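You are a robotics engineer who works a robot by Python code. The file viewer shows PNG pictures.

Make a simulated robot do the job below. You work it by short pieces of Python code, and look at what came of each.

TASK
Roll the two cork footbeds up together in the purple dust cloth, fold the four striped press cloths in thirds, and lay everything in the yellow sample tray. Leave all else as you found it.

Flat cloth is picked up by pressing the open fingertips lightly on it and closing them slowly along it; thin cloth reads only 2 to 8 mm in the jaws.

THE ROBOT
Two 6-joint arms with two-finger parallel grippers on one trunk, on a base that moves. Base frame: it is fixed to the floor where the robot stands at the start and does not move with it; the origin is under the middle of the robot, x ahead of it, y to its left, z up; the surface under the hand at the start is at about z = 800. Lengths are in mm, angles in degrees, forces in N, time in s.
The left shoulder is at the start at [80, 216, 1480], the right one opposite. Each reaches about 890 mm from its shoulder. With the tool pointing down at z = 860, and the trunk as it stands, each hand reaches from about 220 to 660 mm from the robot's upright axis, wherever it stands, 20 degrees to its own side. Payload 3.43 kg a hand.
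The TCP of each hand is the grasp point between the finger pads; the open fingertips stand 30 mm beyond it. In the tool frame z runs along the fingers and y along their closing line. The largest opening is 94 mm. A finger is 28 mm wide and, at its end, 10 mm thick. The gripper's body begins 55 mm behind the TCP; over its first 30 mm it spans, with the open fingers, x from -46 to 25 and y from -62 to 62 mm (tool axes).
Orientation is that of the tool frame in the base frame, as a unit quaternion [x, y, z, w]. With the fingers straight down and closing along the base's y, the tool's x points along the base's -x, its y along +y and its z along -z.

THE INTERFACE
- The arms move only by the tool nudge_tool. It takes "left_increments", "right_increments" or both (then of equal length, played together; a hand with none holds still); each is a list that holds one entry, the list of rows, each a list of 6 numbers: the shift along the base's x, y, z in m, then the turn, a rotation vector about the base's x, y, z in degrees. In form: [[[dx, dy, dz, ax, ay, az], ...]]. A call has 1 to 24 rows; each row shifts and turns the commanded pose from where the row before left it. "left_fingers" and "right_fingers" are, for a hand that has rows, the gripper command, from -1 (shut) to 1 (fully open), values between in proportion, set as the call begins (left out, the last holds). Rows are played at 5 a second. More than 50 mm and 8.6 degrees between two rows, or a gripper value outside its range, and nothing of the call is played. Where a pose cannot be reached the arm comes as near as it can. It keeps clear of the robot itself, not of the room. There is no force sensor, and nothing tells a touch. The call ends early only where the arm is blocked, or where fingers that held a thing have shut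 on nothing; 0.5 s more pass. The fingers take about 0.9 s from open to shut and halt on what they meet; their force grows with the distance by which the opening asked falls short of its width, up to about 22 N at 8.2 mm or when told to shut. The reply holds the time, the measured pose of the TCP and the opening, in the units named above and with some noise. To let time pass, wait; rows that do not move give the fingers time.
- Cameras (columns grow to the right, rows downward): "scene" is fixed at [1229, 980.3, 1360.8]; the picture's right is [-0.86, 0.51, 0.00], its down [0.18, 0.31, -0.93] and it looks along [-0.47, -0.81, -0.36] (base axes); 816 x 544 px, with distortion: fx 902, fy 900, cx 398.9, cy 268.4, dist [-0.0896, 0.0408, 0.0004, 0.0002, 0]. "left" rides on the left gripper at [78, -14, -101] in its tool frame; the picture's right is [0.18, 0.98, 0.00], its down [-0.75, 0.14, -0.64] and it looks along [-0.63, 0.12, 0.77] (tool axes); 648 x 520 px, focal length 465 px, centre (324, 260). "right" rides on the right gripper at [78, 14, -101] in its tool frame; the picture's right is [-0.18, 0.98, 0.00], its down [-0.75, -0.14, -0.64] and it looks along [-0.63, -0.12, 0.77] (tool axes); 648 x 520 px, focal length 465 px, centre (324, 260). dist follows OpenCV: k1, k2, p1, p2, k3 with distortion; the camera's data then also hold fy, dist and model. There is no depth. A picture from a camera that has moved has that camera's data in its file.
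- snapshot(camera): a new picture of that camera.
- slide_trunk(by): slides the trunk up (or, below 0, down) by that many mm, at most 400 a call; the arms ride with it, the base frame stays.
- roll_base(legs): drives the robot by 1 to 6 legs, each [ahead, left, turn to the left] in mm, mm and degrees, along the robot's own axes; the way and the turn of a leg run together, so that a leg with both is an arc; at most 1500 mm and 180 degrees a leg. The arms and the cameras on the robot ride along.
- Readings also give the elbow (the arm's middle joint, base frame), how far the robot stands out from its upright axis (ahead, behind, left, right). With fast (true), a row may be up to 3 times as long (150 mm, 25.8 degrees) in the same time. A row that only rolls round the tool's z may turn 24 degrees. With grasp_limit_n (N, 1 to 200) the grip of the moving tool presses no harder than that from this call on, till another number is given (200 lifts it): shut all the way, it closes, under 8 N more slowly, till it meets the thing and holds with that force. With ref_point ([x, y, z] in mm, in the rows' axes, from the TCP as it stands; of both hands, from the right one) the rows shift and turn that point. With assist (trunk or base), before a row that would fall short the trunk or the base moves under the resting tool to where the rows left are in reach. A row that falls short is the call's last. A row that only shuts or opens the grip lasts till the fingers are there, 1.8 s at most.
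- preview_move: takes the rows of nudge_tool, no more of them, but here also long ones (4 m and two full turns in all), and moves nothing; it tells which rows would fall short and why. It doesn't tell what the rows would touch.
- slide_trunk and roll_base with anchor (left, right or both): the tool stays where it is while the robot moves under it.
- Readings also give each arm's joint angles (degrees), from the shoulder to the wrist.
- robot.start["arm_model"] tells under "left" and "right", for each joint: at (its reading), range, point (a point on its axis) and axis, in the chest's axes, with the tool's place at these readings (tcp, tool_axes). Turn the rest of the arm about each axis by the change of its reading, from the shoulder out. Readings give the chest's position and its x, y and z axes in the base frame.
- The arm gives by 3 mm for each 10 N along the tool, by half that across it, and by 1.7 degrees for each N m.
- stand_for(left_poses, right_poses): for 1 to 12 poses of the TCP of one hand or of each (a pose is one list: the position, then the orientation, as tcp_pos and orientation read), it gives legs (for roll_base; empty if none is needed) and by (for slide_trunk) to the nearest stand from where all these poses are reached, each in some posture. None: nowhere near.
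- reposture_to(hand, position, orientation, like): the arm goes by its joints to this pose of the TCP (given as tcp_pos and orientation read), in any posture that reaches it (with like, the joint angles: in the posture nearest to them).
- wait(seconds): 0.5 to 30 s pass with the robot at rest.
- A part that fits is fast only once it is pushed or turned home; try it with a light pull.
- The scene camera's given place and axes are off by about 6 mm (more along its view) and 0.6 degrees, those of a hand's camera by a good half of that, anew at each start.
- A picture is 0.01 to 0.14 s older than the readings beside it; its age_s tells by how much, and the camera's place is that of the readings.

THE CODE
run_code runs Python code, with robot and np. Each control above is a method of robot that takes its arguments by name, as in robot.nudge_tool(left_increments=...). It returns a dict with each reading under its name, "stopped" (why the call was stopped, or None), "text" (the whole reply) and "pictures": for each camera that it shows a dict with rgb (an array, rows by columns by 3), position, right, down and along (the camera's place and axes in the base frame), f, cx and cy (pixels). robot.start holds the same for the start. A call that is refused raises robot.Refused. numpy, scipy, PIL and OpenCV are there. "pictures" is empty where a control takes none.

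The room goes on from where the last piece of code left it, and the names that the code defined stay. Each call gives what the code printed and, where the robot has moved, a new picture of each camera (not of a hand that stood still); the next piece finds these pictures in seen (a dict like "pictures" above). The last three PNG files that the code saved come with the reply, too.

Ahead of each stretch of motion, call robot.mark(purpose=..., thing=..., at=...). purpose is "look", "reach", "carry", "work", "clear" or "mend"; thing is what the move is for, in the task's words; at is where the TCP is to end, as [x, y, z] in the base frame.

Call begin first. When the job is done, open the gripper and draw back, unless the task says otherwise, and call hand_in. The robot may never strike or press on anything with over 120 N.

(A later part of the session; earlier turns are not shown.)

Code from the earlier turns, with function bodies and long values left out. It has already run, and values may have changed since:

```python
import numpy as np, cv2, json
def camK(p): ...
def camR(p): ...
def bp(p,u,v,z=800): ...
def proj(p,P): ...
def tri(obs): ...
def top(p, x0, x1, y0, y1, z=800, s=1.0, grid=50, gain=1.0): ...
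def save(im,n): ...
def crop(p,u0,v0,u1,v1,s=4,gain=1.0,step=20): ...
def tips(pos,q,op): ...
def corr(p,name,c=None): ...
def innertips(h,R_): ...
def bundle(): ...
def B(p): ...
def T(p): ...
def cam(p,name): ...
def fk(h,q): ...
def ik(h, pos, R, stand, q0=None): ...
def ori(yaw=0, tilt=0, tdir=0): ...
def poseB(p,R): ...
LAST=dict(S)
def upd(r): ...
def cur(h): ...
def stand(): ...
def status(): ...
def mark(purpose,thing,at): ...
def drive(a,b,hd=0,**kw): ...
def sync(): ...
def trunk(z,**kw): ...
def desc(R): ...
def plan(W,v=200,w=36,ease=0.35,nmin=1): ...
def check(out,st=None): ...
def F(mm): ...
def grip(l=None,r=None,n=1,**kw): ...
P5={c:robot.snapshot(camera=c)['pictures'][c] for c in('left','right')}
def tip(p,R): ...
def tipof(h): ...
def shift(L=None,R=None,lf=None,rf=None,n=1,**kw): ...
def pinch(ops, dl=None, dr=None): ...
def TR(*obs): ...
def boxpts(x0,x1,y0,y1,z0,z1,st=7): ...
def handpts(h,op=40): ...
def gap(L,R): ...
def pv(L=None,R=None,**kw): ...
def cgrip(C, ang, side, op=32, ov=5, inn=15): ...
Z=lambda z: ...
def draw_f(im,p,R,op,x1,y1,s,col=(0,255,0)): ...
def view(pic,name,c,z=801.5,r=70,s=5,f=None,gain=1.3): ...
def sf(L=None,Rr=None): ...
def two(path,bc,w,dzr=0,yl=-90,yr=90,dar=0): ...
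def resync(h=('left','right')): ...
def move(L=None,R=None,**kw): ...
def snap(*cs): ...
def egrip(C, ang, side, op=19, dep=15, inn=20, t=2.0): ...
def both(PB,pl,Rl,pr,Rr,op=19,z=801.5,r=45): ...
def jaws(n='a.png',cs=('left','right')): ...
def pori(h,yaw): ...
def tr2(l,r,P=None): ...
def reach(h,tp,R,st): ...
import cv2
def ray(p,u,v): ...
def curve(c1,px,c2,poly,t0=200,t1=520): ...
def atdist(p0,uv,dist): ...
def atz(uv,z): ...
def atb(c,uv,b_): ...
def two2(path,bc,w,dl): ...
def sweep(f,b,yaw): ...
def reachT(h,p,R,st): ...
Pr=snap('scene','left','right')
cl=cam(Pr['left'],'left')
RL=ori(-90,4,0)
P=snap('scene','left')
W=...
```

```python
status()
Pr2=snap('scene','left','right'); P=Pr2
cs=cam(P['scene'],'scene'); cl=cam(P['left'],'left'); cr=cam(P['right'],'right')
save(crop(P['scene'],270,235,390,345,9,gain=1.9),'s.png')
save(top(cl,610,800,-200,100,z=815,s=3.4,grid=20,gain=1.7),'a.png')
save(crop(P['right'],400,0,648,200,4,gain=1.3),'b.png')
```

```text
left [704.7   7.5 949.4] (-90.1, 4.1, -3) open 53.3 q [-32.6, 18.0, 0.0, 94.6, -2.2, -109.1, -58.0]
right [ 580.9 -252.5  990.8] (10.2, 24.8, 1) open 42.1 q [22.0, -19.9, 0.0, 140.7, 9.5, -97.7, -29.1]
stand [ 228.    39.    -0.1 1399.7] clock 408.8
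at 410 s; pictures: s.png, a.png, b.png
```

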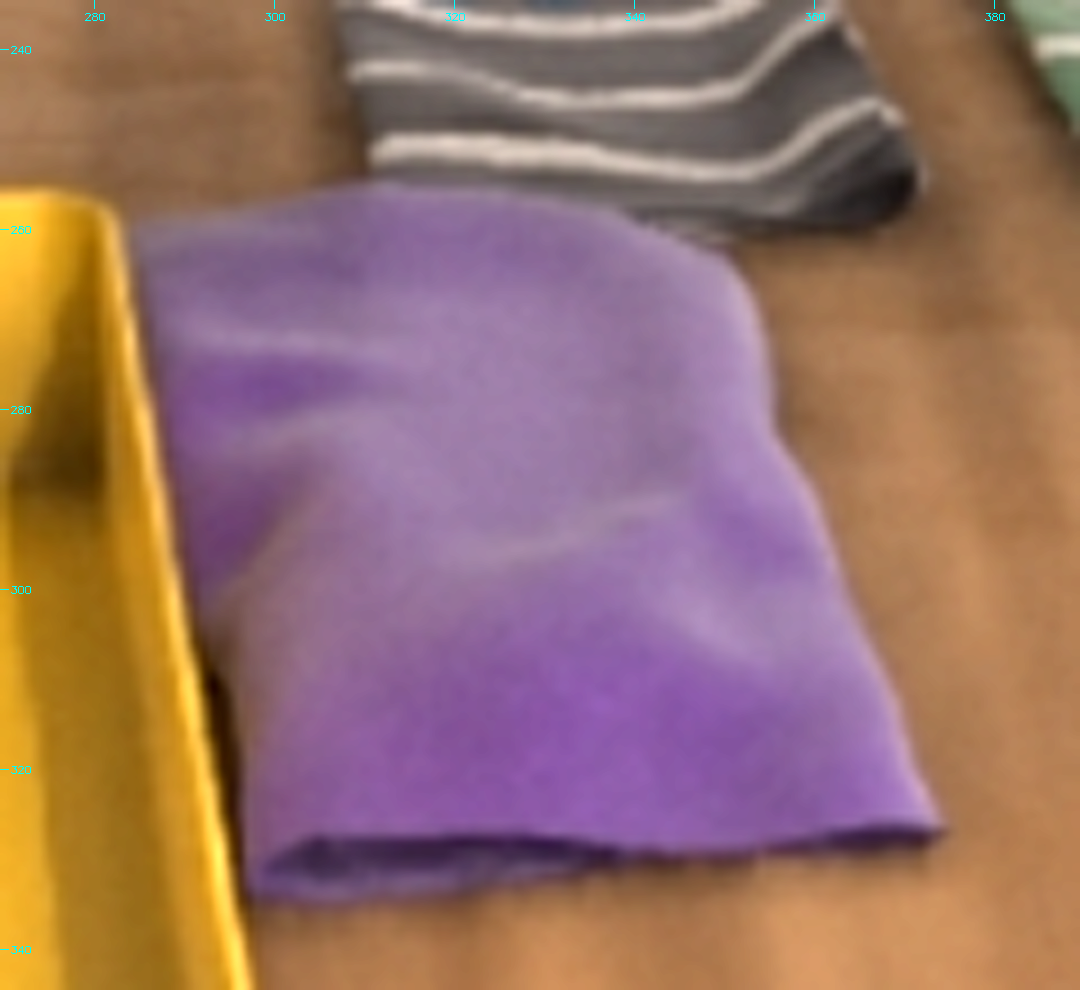

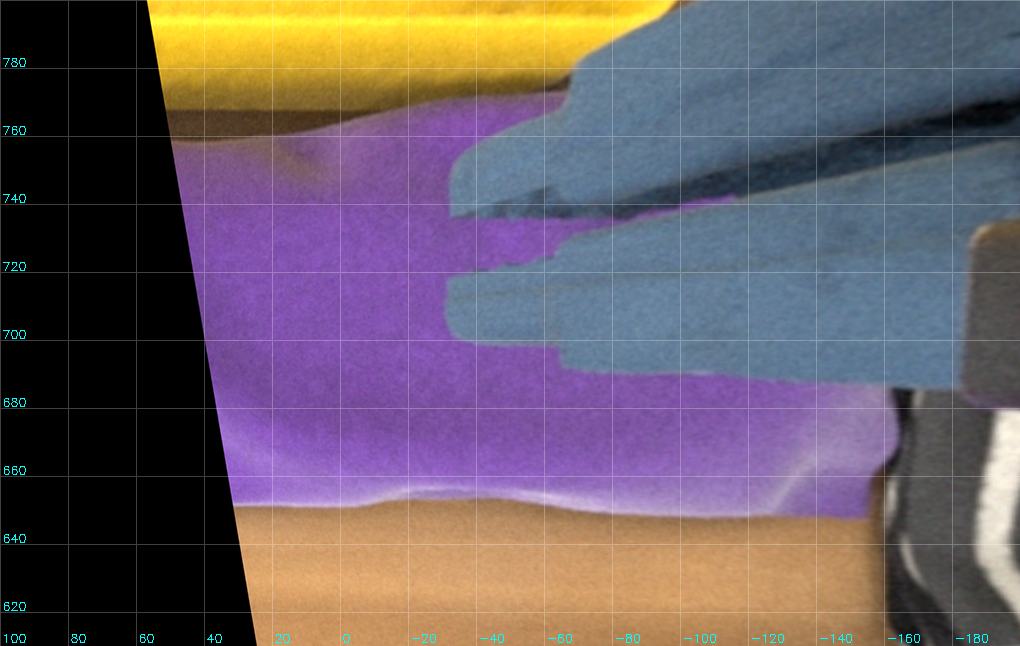

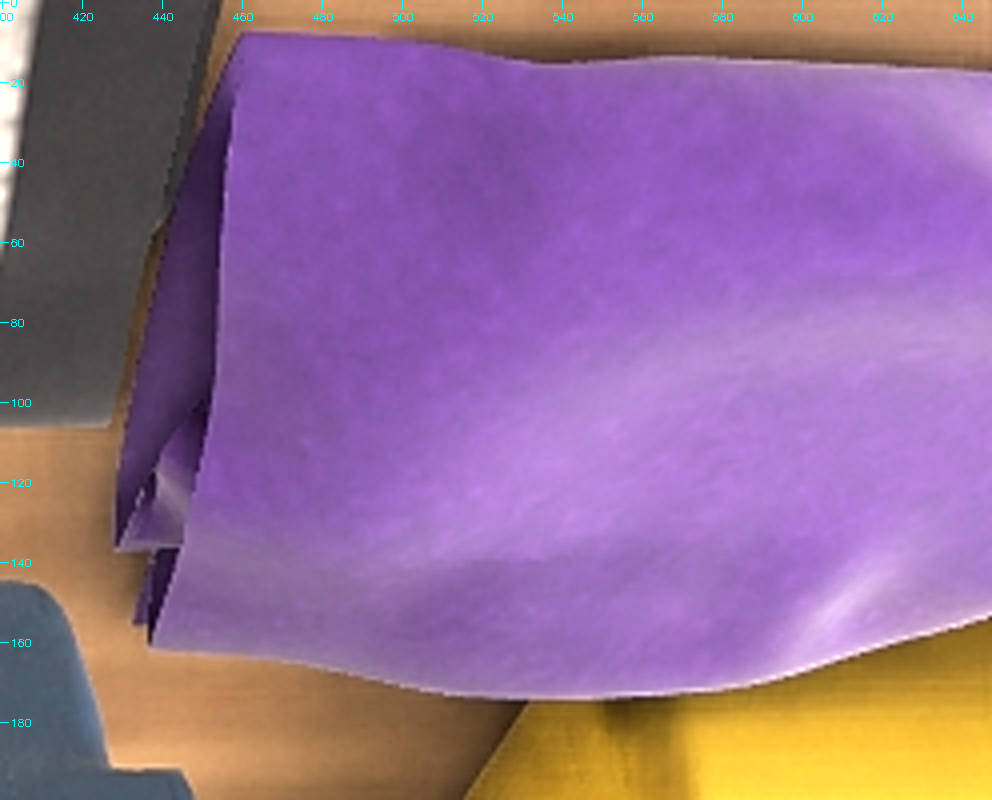

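```python
names=[k for k,v in list(globals().items()) if isinstance(v,dict) and any(isinstance(x,dict) and 'rgb' in x for x in v.values())]
print([(k,list(globals()[k].keys())) for k in names])
from PIL import Image
ims=[]
for k in names:
    d=globals()[k]
    for c in ('left','right'):
        if c in d and len(ims)<48:
            im=cv2.resize(np.ascontiguousarray(d[c]['rgb']),(216,173)); cv2.putText(im,k+c[0],(3,14),cv2.FONT_HERSHEY_SIMPLEX,0.5,(255,255,0),1); ims.append(im)
while len(ims)%6: ims.append(np.zeros_like(ims[0]))
save(np.vstack([np.hstack(ims[i:i+6]) for i in range(0,len(ims),6)]),'a.png')
save(robot.start['pictures']['scene']['rgb'],'b.png')
```

```text
[('seen', ['scene', 'right', 'left']), ('P0', ['scene', 'left', 'right']), ('P1', ['scene', 'right', 'left']), ('P2', ['right']), ('P3', ['scene', 'right', 'left']), ('P', ['scene', 'left', 'right']), ('P4', ['left']), ('P5', ['left', 'right']), ('s', ['right']), ('P6', ['left', 'right']), ('P7', ['left', 'right']), ('P8', ['left', 'right', 'scene']), ('P9', ['left']), ('PA', ['scene', 'left', 'right']), ('PB', ['scene', 'left', 'right']), ('PG', ['scene', 'left', 'right']), ('PG2', ['scene', 'left', 'right']), ('Pk1', ['scene', 'left', 'right']), ('Pk2', ['scene', 'left', 'right']), ('Pk3', ['scene', 'left', 'right']), ('Pk4', ['scene', 'left', 'right']), ('Pb1', ['scene', 'left', 'right']), ('Pb2', ['scene', 'left', 'right']), ('Pb3', ['scene', 'left', 'right']), ('Pb4', ['scene', 'left', 'right']), ('Pb5', ['scene', 'left', 'right']), ('Pb6', ['scene', 'left', 'right']), ('Pb7', ['scene', 'left', 'right']), ('Pb8', ['scene', 'left', 'right']), ('Pb9', ['scene', 'left', 'right']), ('Pb10', ['scene', 'left']), ('Pb11', ['scene', 'left', 'right']), ('Pr', ['scene', 'left', 'right']), ('Pr2', ['scene',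 'left', 'right'])]
at 410 s; pictures: a.png, b.png
```

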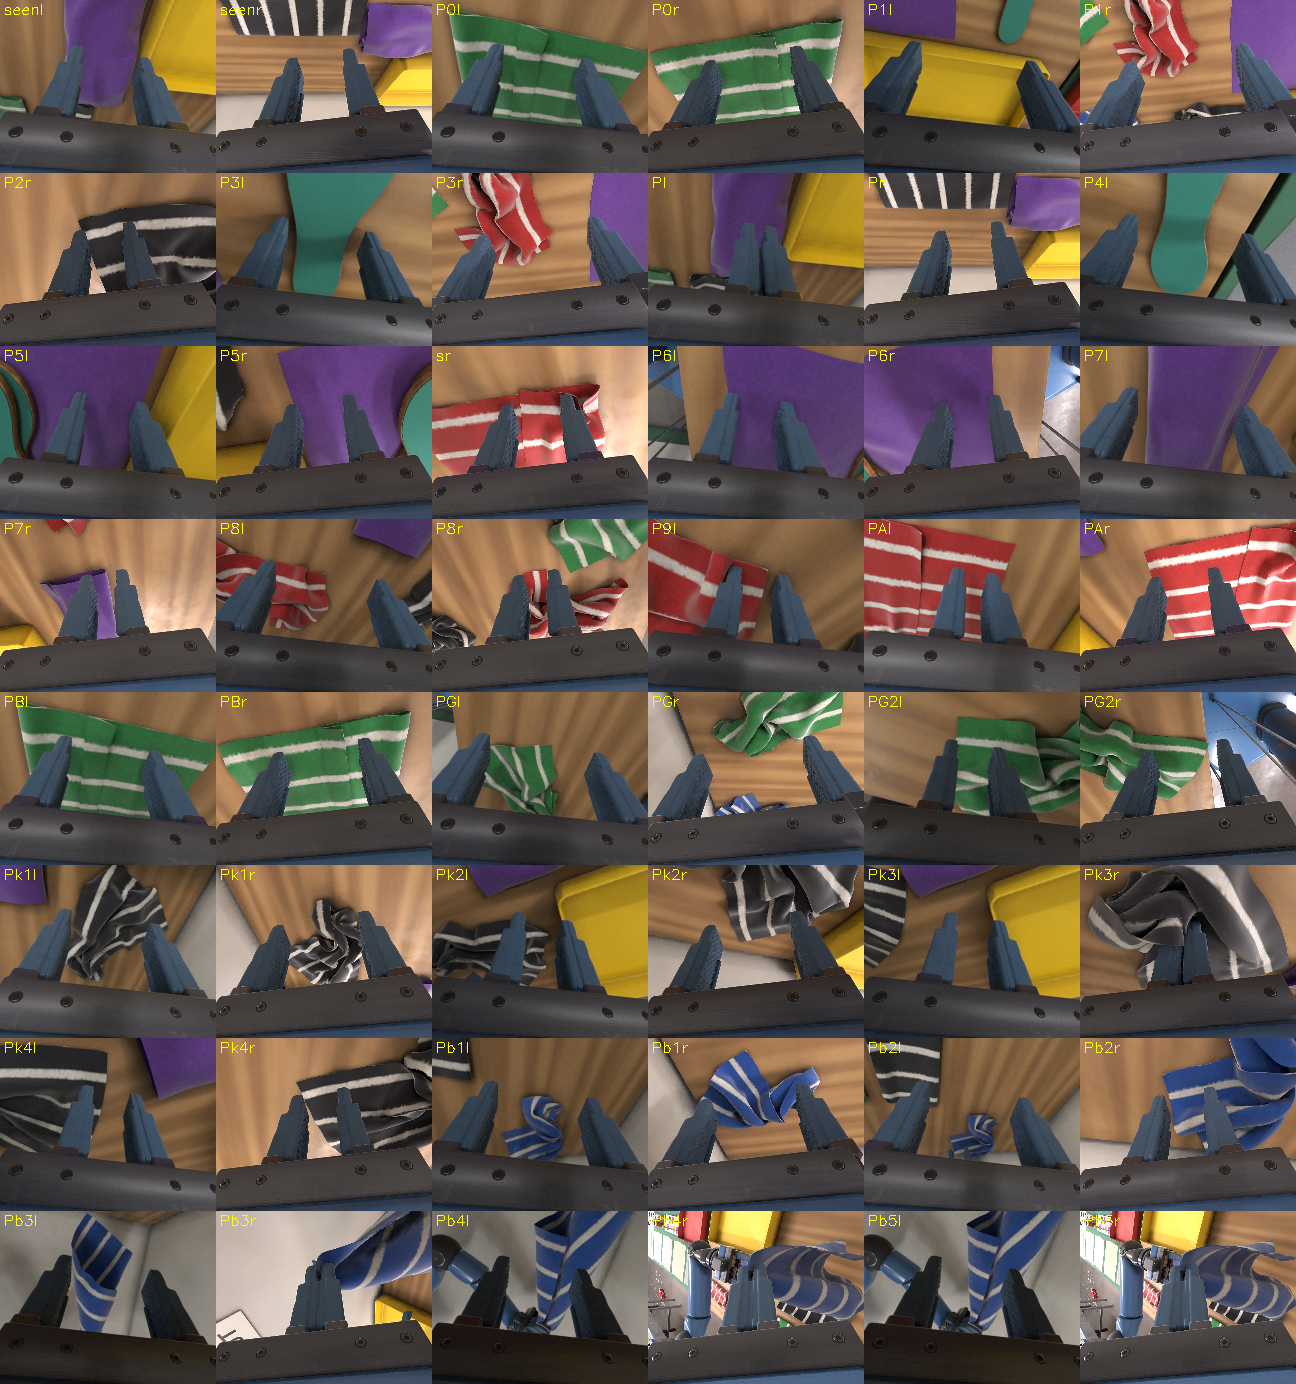

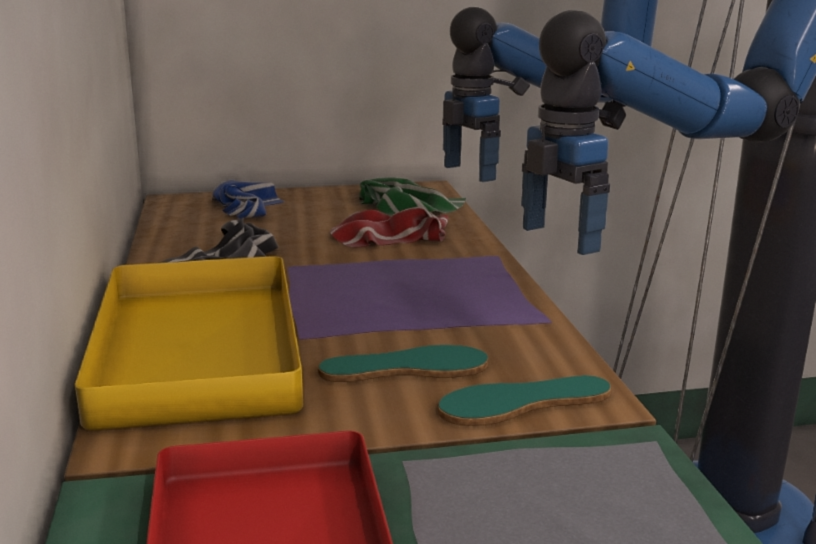

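```python
S0=robot.start['pictures']; c0=cam(S0['scene'],'scene')
save(crop(S0['scene'],300,330,630,435,3.3,gain=1.5),'a.png')
save(top(c0,380,780,120,400,z=810,s=2.5,grid=20,gain=1.5),'b.png')
save(np.hstack([P5['left']['rgb'],P5['right']['rgb']]),'c.png')
```

```text
at 410 s; pictures: a.png, b.png, c.png
```

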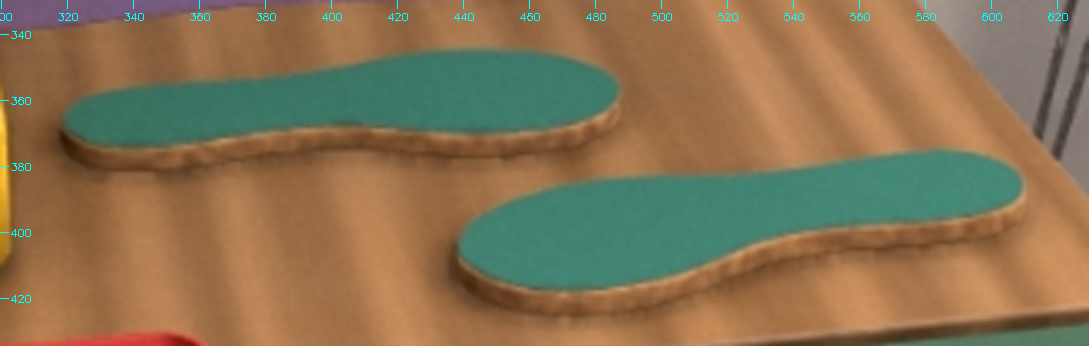

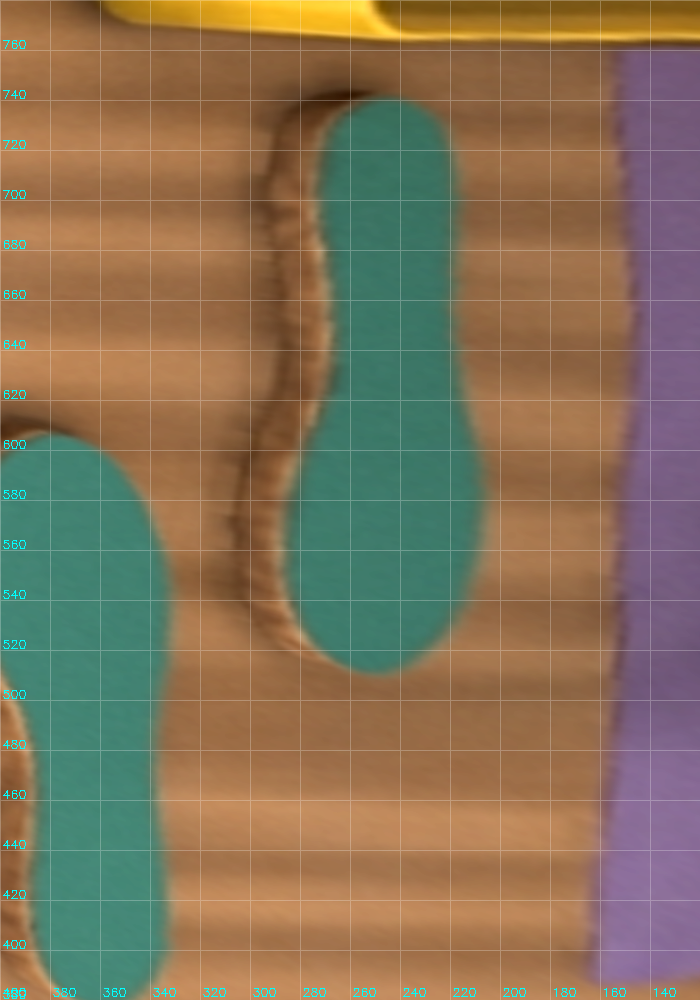

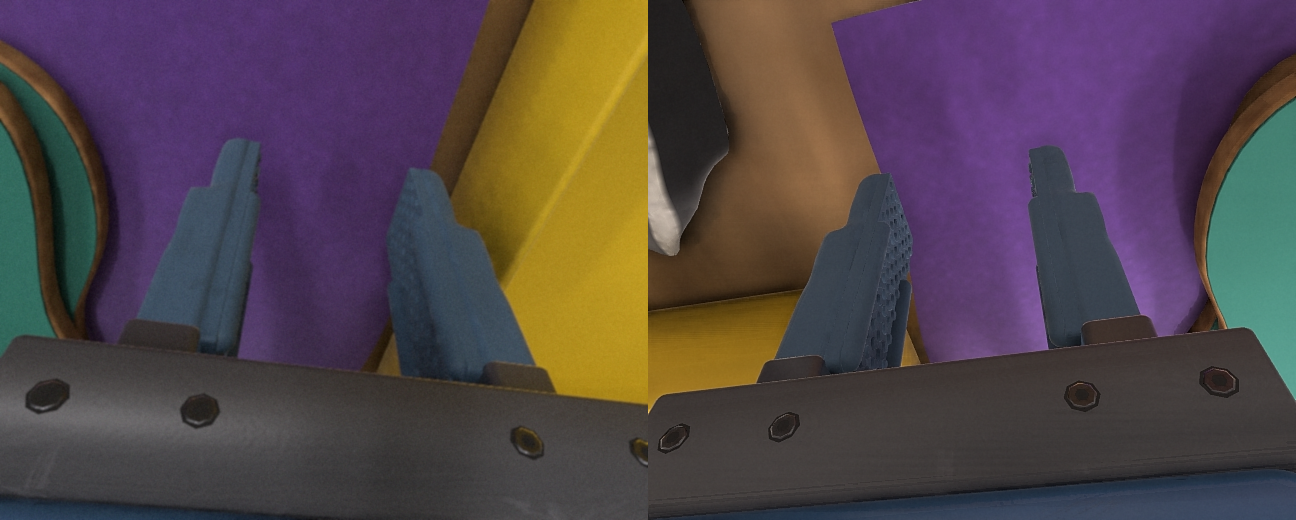

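```python
mark('mend','purple roll',(699,-16,833))
RL=ori(-90)
move(L=[tip(np.array([699,-14,868.]),RL)],lf=1,v=60,nmin=5)
Pr3=snap('scene','left'); P=Pr3
cl=cam(P['left'],'left')
save(top(cl,610,800,-200,100,z=818,s=3.4,grid=20,gain=1.9),'a.png')
```

```text
left at [699.5 -14.3 898.1] err [ 0.5 -0.3  0.1] (-90.2, 0.2, 55) open 94.0
at 413 s; pictures: scene, left, a.png
```

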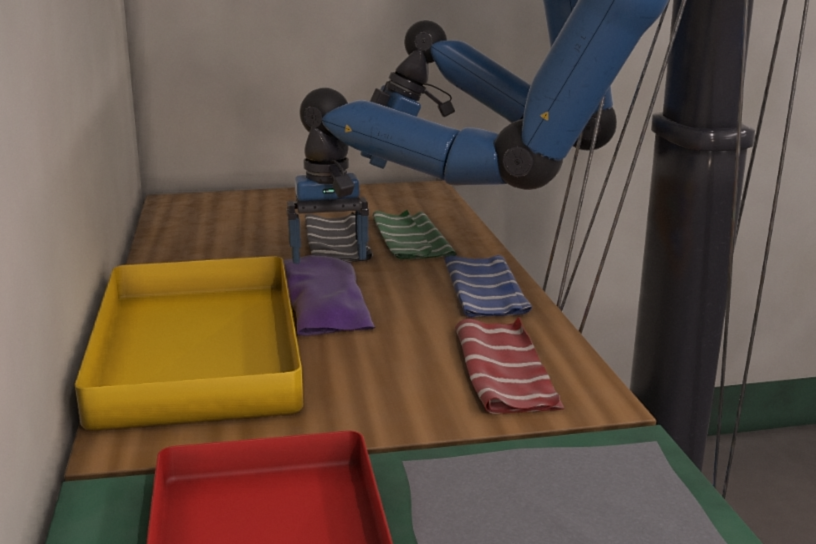

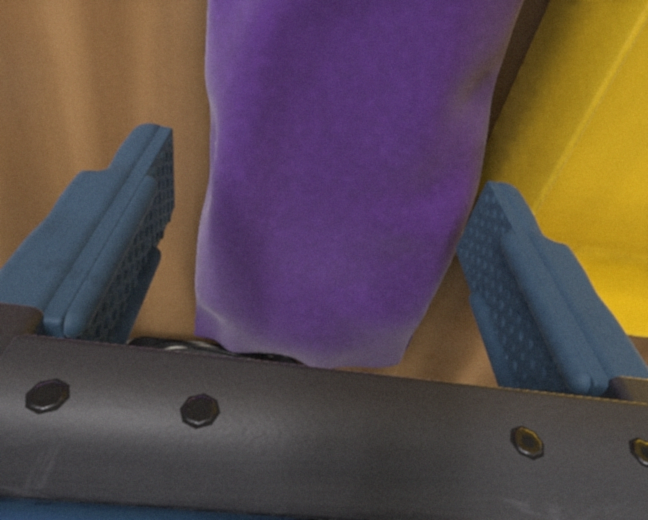

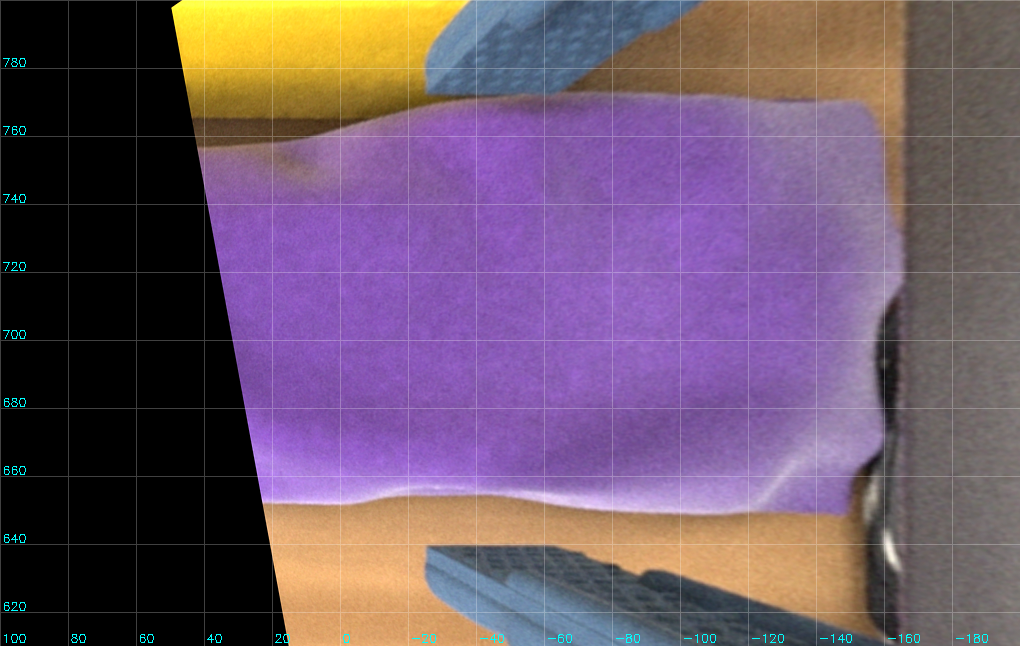

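```python
move(L=[tip(np.array([699,-16,828.]),RL),tip(np.array([699,-16,803.]),RL)],v=[80,35])
P=snap('scene','left'); save(crop(P['scene'],260,200,400,350,6,gain=1.7),'s.png'); status()
```

```text
left at [699.9 -16.2 833.7] err [ 0.9 -0.2  0.7] (-90.2, 0.3, 55) open 94.0
left [699.9 -16.2 833.7] (-90.2, 0.3, 55) open 94.0 q [-34.6, 19.8, 0.0, 71.0, -0.3, -90.8, -55.4]
right [ 580.6 -252.6  990.9] (10.2, 24.8, 1) open 42.1 q [22.0, -19.9, 0.0, 140.7, 9.5, -97.7, -29.1]
stand [ 227.5   38.8   -0.1 1399.7] clock 414.4
at 415 s; pictures: scene, left, s.png
```

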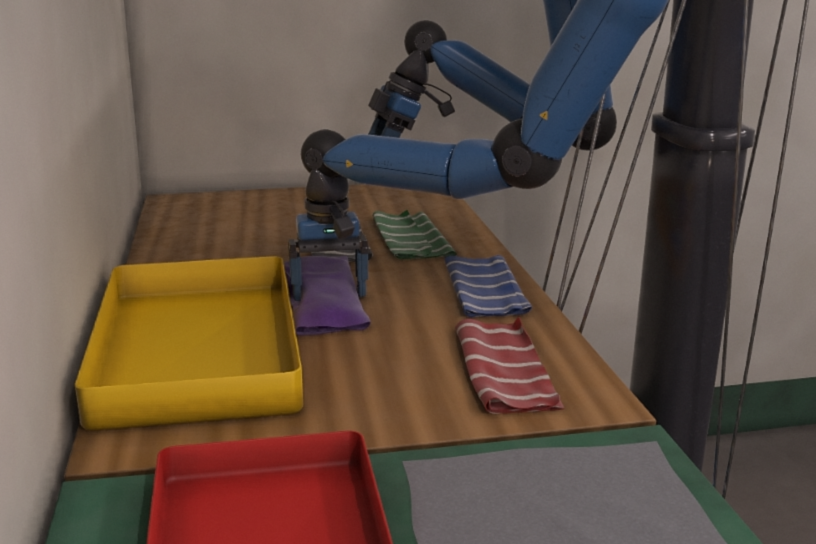

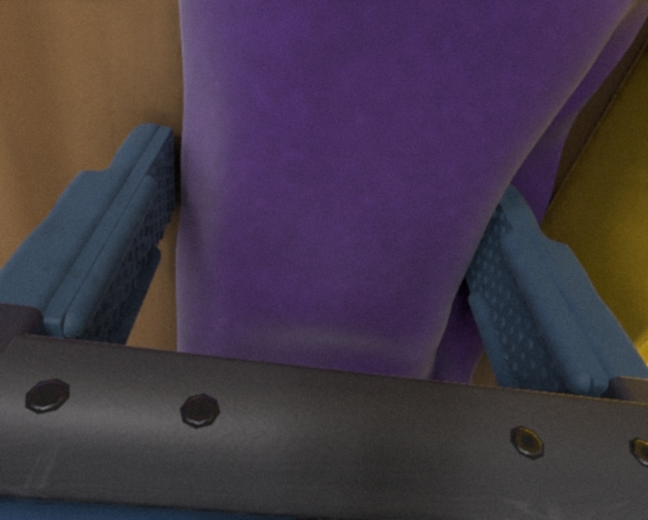

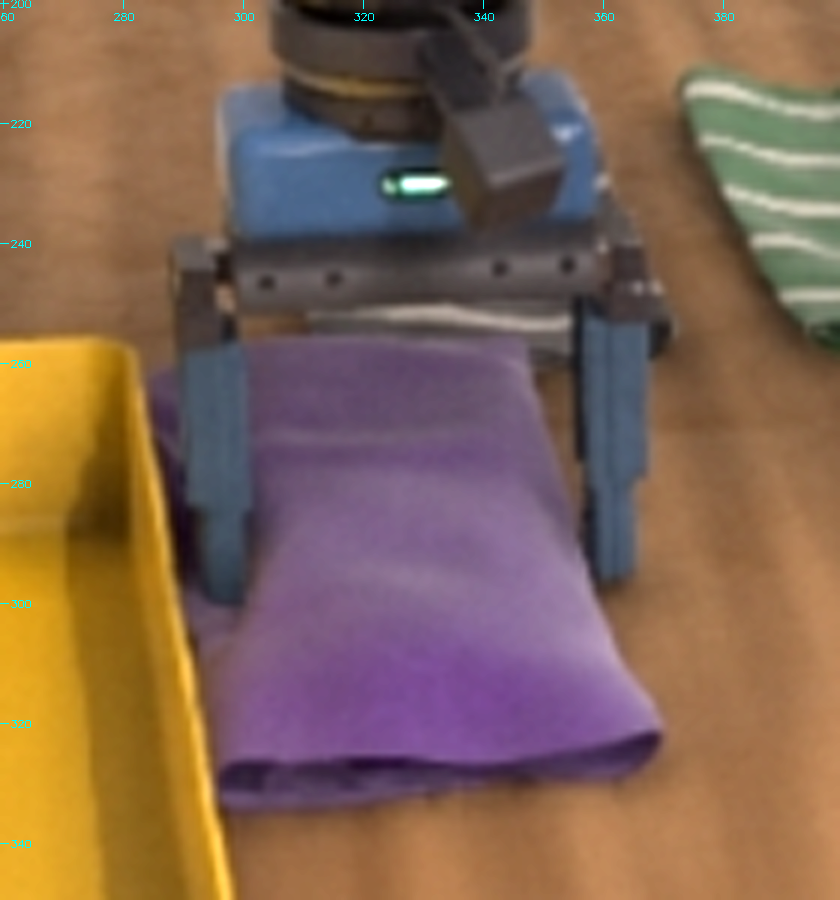

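```python
grip(l=-1,grasp_limit_n=20)
mark('carry','purple roll',(966,150,838))
move(L=[tip(np.array([697,-16,832.]),RL)],v=45)
P=snap('scene','left','right'); save(crop(P['scene'],260,200,400,350,6,gain=1.7),'s.png'); save(crop(P['right'],400,0,648,200,4,gain=1.3),'b.png'); status()
```

```text
open 75.6 42.1
left at [698.1 -15.4 862.4] err [1.1 0.6 0.4] (-90.2, 0.1, -35) open 75.2
left [698.1 -15.4 862.4] (-90.2, 0.1, -35) open 75.2 q [-34.5, 19.1, 0.0, 77.2, 0.0, -96.2, -55.4]
right [ 580.7 -252.6  990.9] (10.2, 24.8, 1) open 42.1 q [22.0, -19.9, 0.0, 140.7, 9.5, -97.7, -29.1]
stand [ 227.8   38.6   -0.1 1399.7] clock 417.5
at 418 s; pictures: scene, left, s.png, b.png
```

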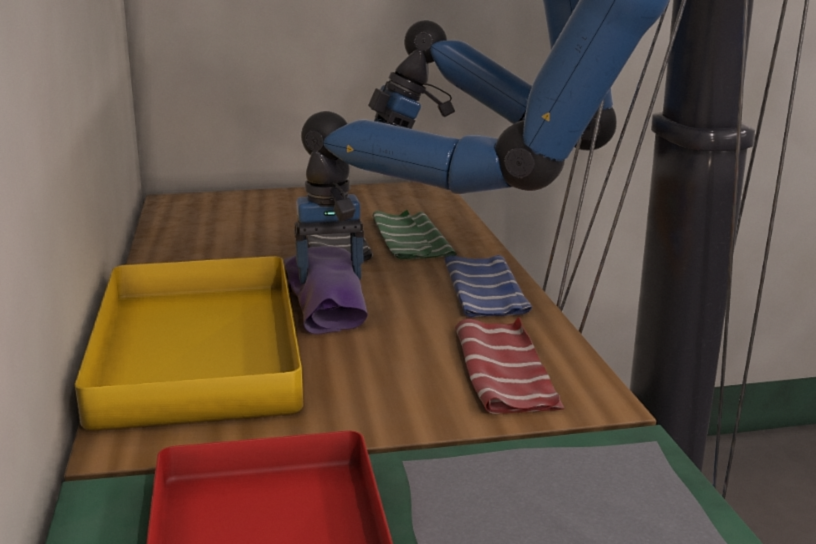

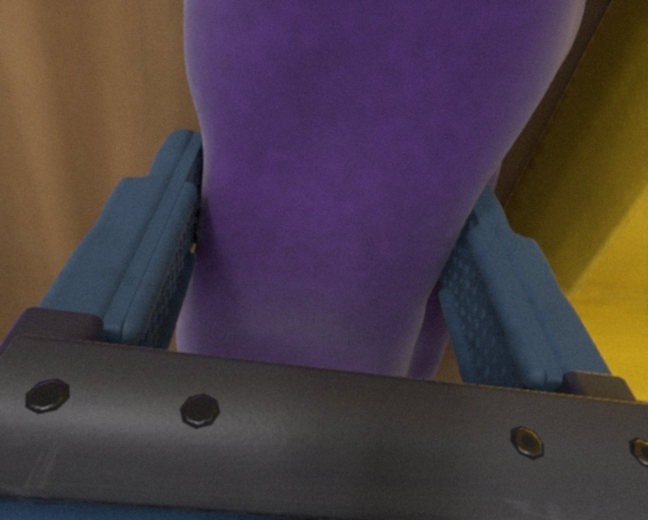

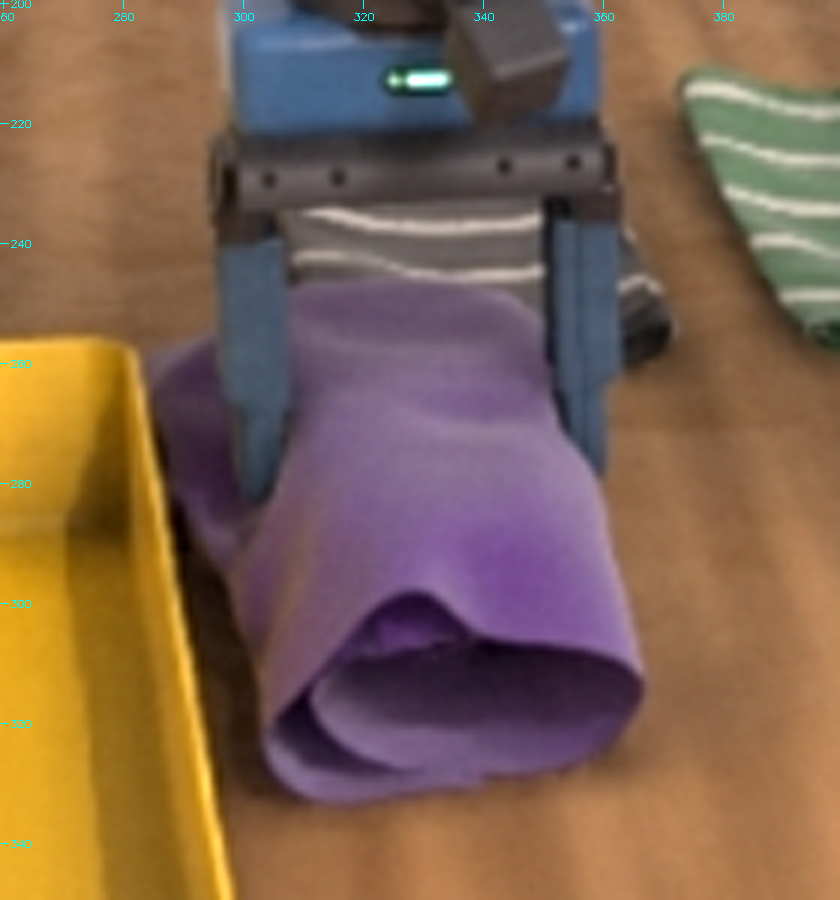

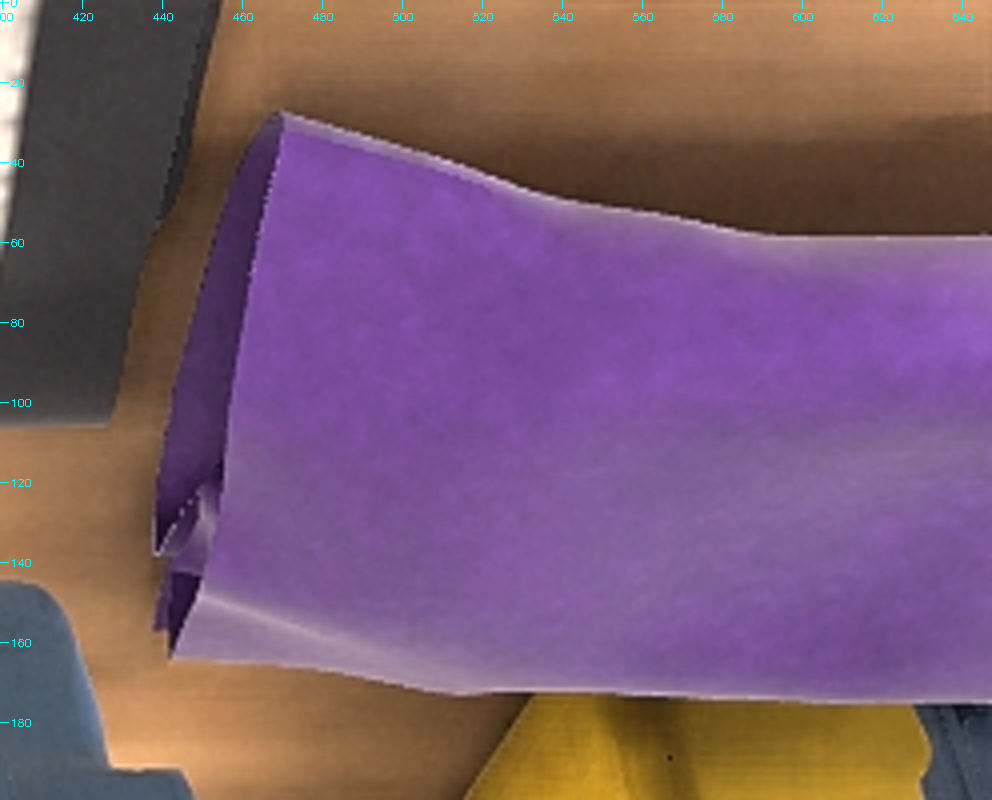

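```python
move(L=[tip(np.array([694,-16,862.]),RL)],v=50)
P=snap('scene','left','right'); save(crop(P['scene'],260,190,400,350,6,gain=1.7),'s.png'); save(crop(P['right'],400,0,648,260,4,gain=1.3),'b.png'); status()
```

```text
left at [694.9 -15.6 891.9] err [ 0.9  0.4 -0.1] (-90.2, 0.1, -35) open 75.2
left [694.9 -15.6 891.9] (-90.2, 0.1, -35) open 75.2 q [-34.7, 18.9, 0.0, 82.8, 0.0, -101.6, -55.2]
right [ 580.7 -252.6  990.8] (10.2, 24.8, 1) open 42.1 q [22.0, -19.9, 0.0, 140.7, 9.5, -97.7, -29.1]
stand [ 227.8   38.6   -0.1 1399.7] clock 418.9
at 419 s; pictures: scene, left, s.png, b.png
```

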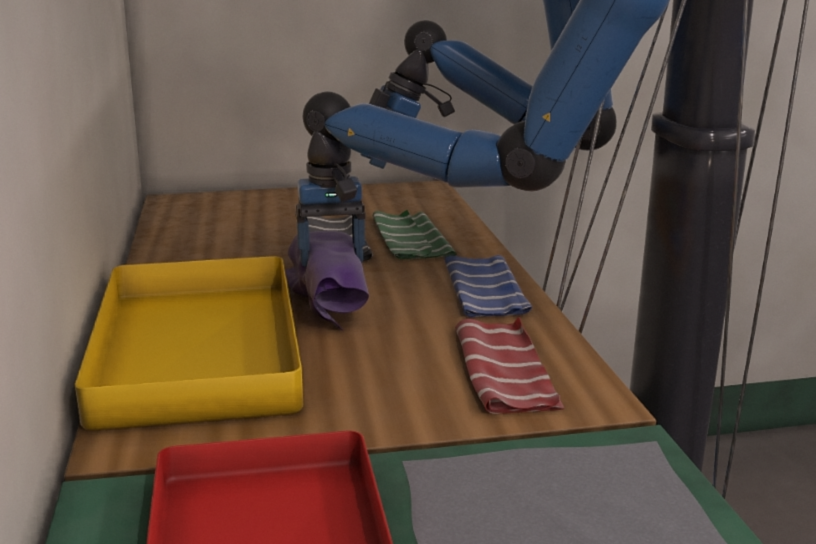

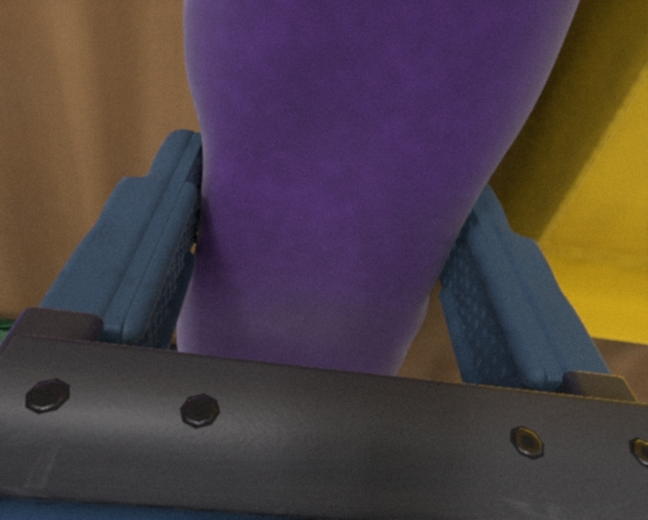

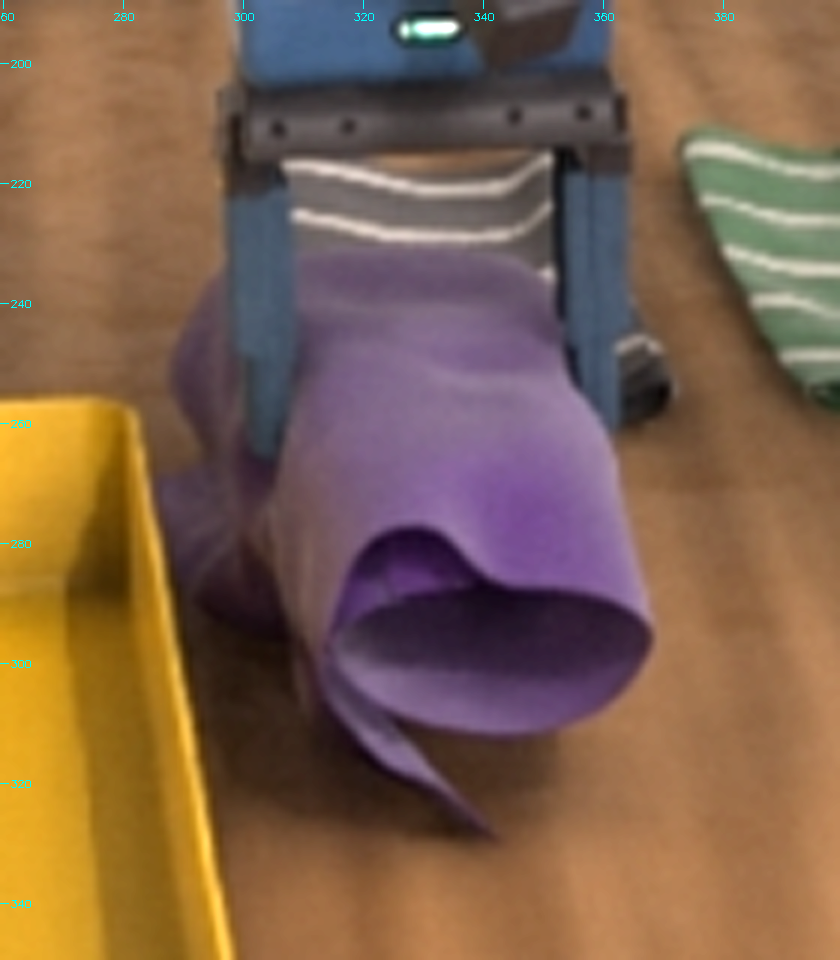

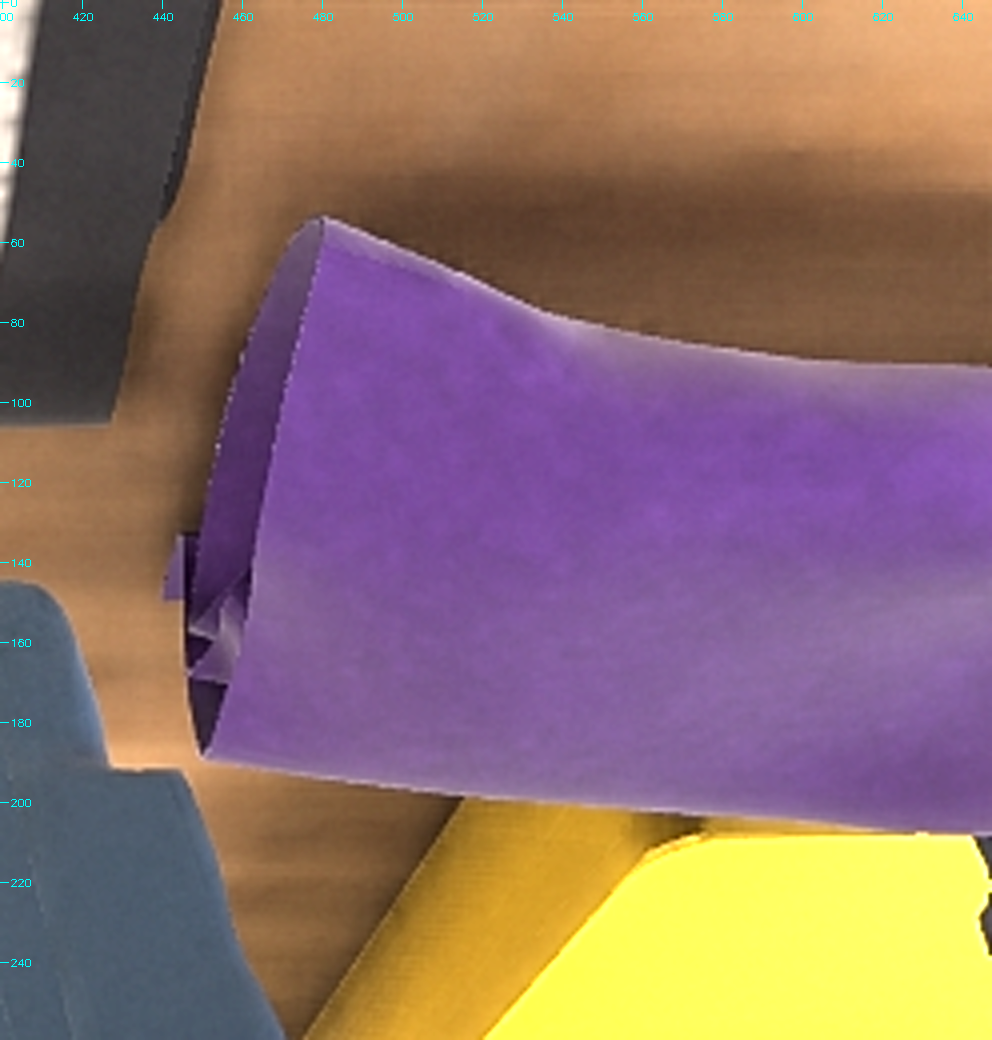

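```python
W=dict(L=[(np.array([700,-5,955.]),RL),(np.array([745,55,985.]),RL),(np.array([810,115,992.]),RL),(np.array([862,150,995.]),ori(-90,3,0))])
pv(**W); move(**W,v=[80,100,110,80])
P=snap('scene','left'); save(crop(P['scene'],100,150,380,400,3.5,gain=1.4),'s.png')
```

```text
IK? left 5 [747.  57. 985.] [ -24.   23.   93.    0. -115.  -66.] 4.6
rows 10 gaps [134, 132, 135, 146, 179, 217, 251, 287, 320, 346, 354] 354
min b {'left': -66}
left hand would fall short: row 5 (row 5: joint 5 at its end (1 is at the shoulder); short by 41.0 mm and 0.0 degrees; another posture of the arm reaches the last pose; with assist the robot looks for a place from which the rows are in reach)
left hand would fall short: row 8 (row 8: joint 5 at its end (1 is at the shoulder); short by 12.0 mm and 0.0 degrees; another posture of the arm reaches the last pose; with assist the robot looks for a place from which the rows are in reach)
Traceback (most recent call last):
  File "code184", line 2, in <module>
    pv(**W); move(**W,v=[80,100,110,80])
             ~~~~^^^^^^^^^^^^^^^^^^^^^^^
  File "code56", line 16, in move
    if 'every row is in reach' not in t or 'fall short' in t: print(t); raise RuntimeError('preview')
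                                                                        ^^^^^^^^^^^^^^^^^^^^^^^^^^^^^
RuntimeError: preview
at 419 s; pictures: scene
```

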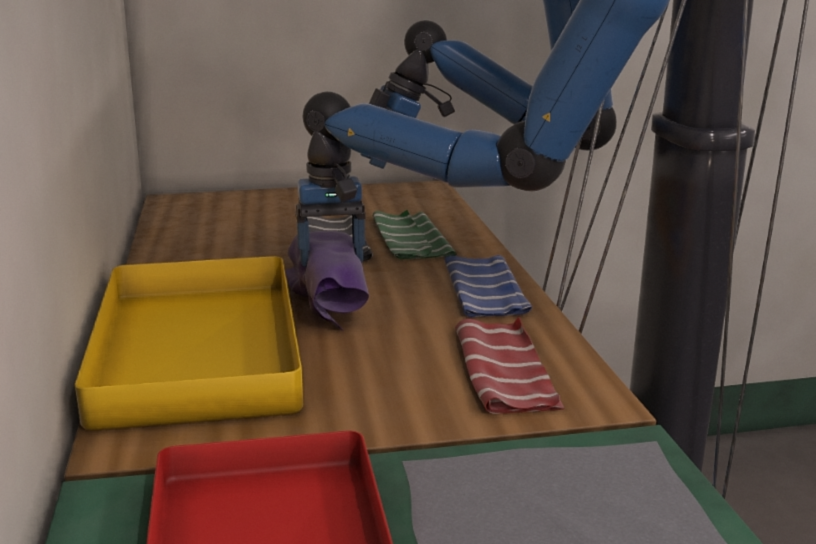

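```python
W=dict(L=[(np.array([700,-5,950.]),ori(-90,3,0)),(np.array([745,55,975.]),ori(-90,6,0)),(np.array([810,115,985.]),ori(-90,6,0)),(np.array([860,150,995.]),ori(-90,6,0))])
pv(**W); move(**W,v=[80,100,110,80])
P=snap('scene','left'); save(crop(P['scene'],100,150,380,400,3.5,gain=1.4),'s.png')
```

```text
rows 9 gaps [134, 132, 136, 156, 197, 235, 272, 309, 340, 351] 351
min b {'left': -66}
every row is in reach
left at [861.  150.1 995.6] err [1.  0.1 0.6] (-90.1, 5.9, 0) open 74.9
at 424 s; pictures: scene, left, s.png
```

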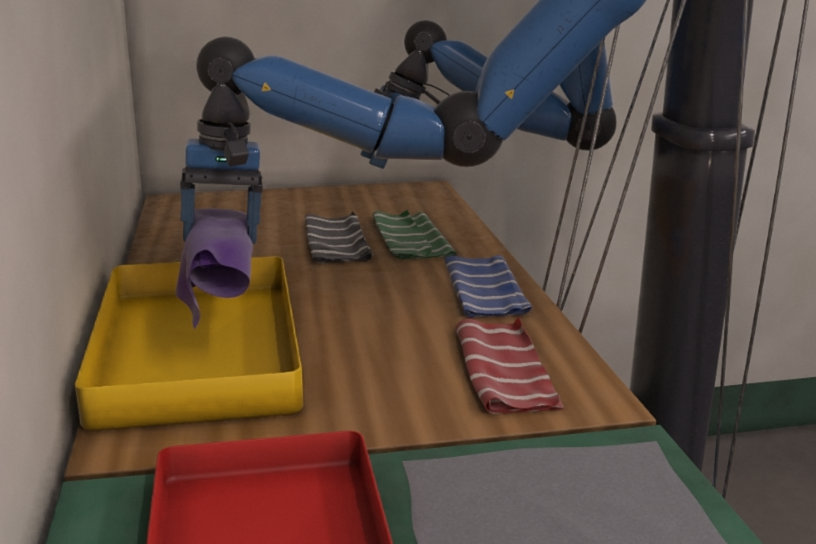

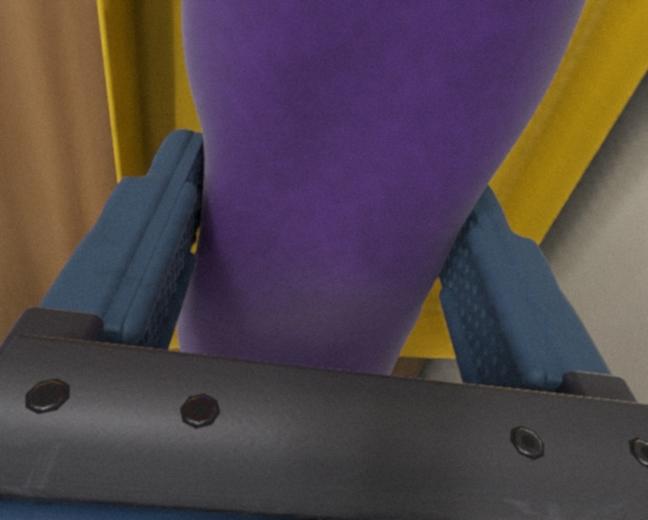

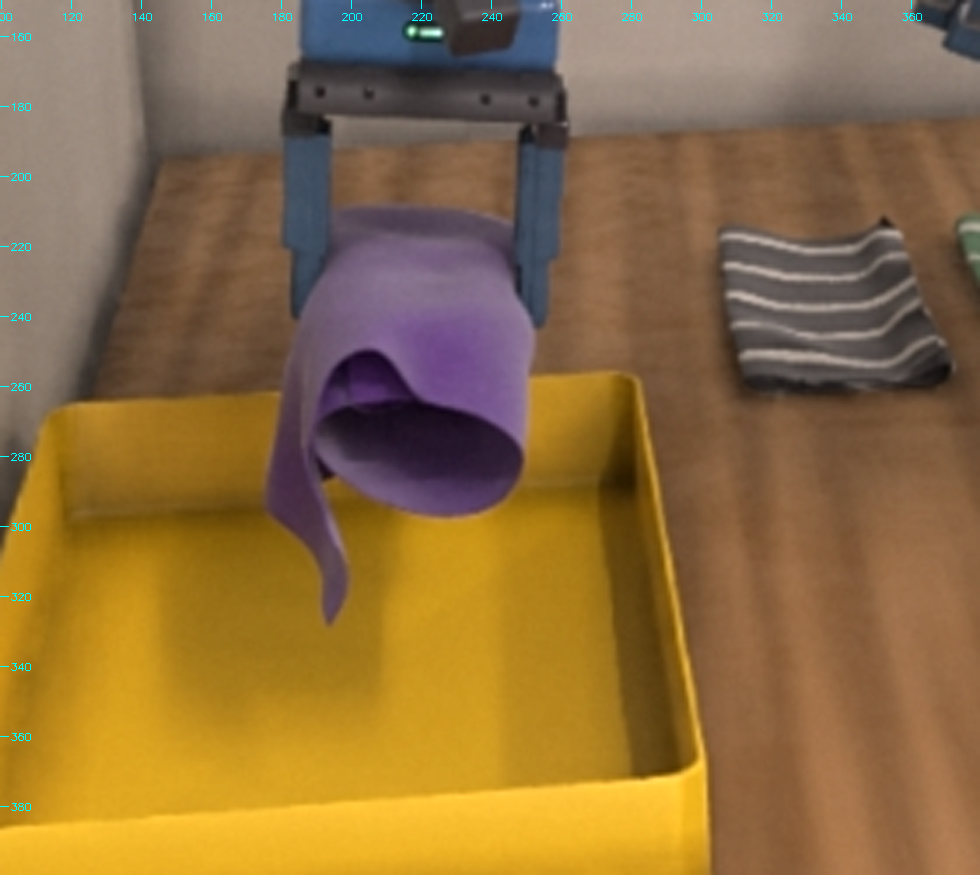

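```python
cl=cam(P['left'],'left'); cs=cam(P['scene'],'scene')
print('far rim',bp(cl,645,75,856),bp(cl,541,244,856),'scene',bp(cs,76,383,856),bp(cs,112,270,856),'tail',atb(cs,(194,328),305))
trunk(1319)
W=dict(L=[tip(np.array([893,150,872.]),ori(-90,7,0)),tip(np.array([930,150,850.]),ori(-90,8,0))])
pv(**W); move(**W,v=[80,70])
trunk(1290)
P=snap('scene','left'); save(crop(P['scene'],60,200,330,430,3.8,gain=1.4),'s.png'); status()
```

```text
far rim [1044.60679121  175.58038211  856.        ] [1044.40019719   59.50763091  856.        ] scene [1038.873915    327.63240742  856.        ] [1039.79145792  -58.29265237  856.        ] tail [895.76773904 305.         906.61452477]
rows 4 gaps [351, 356, 370, 385, 390] 390
min b {'left': 99}
every row is in reach
left at [924.9 150.4 878.5] err [-0.9  0.4 -1.2] (-90.1, 7.7, -1) open 74.9
left [924.7 150.5 851.3] (-90.1, 7.8, -1) open 74.9 q [-9.8, 43.9, 0.0, 52.7, -1.2, -88.9, -80.3]
right [ 580.7 -252.3  881.4] (10.2, 24.8, 1) open 42.1 q [21.9, -19.9, 0.0, 140.7, 9.5, -97.7, -29.1]
stand [ 227.4   38.7   -0.1 1289.9] clock 428.8
at 429 s; pictures: scene, right, left, s.png
```

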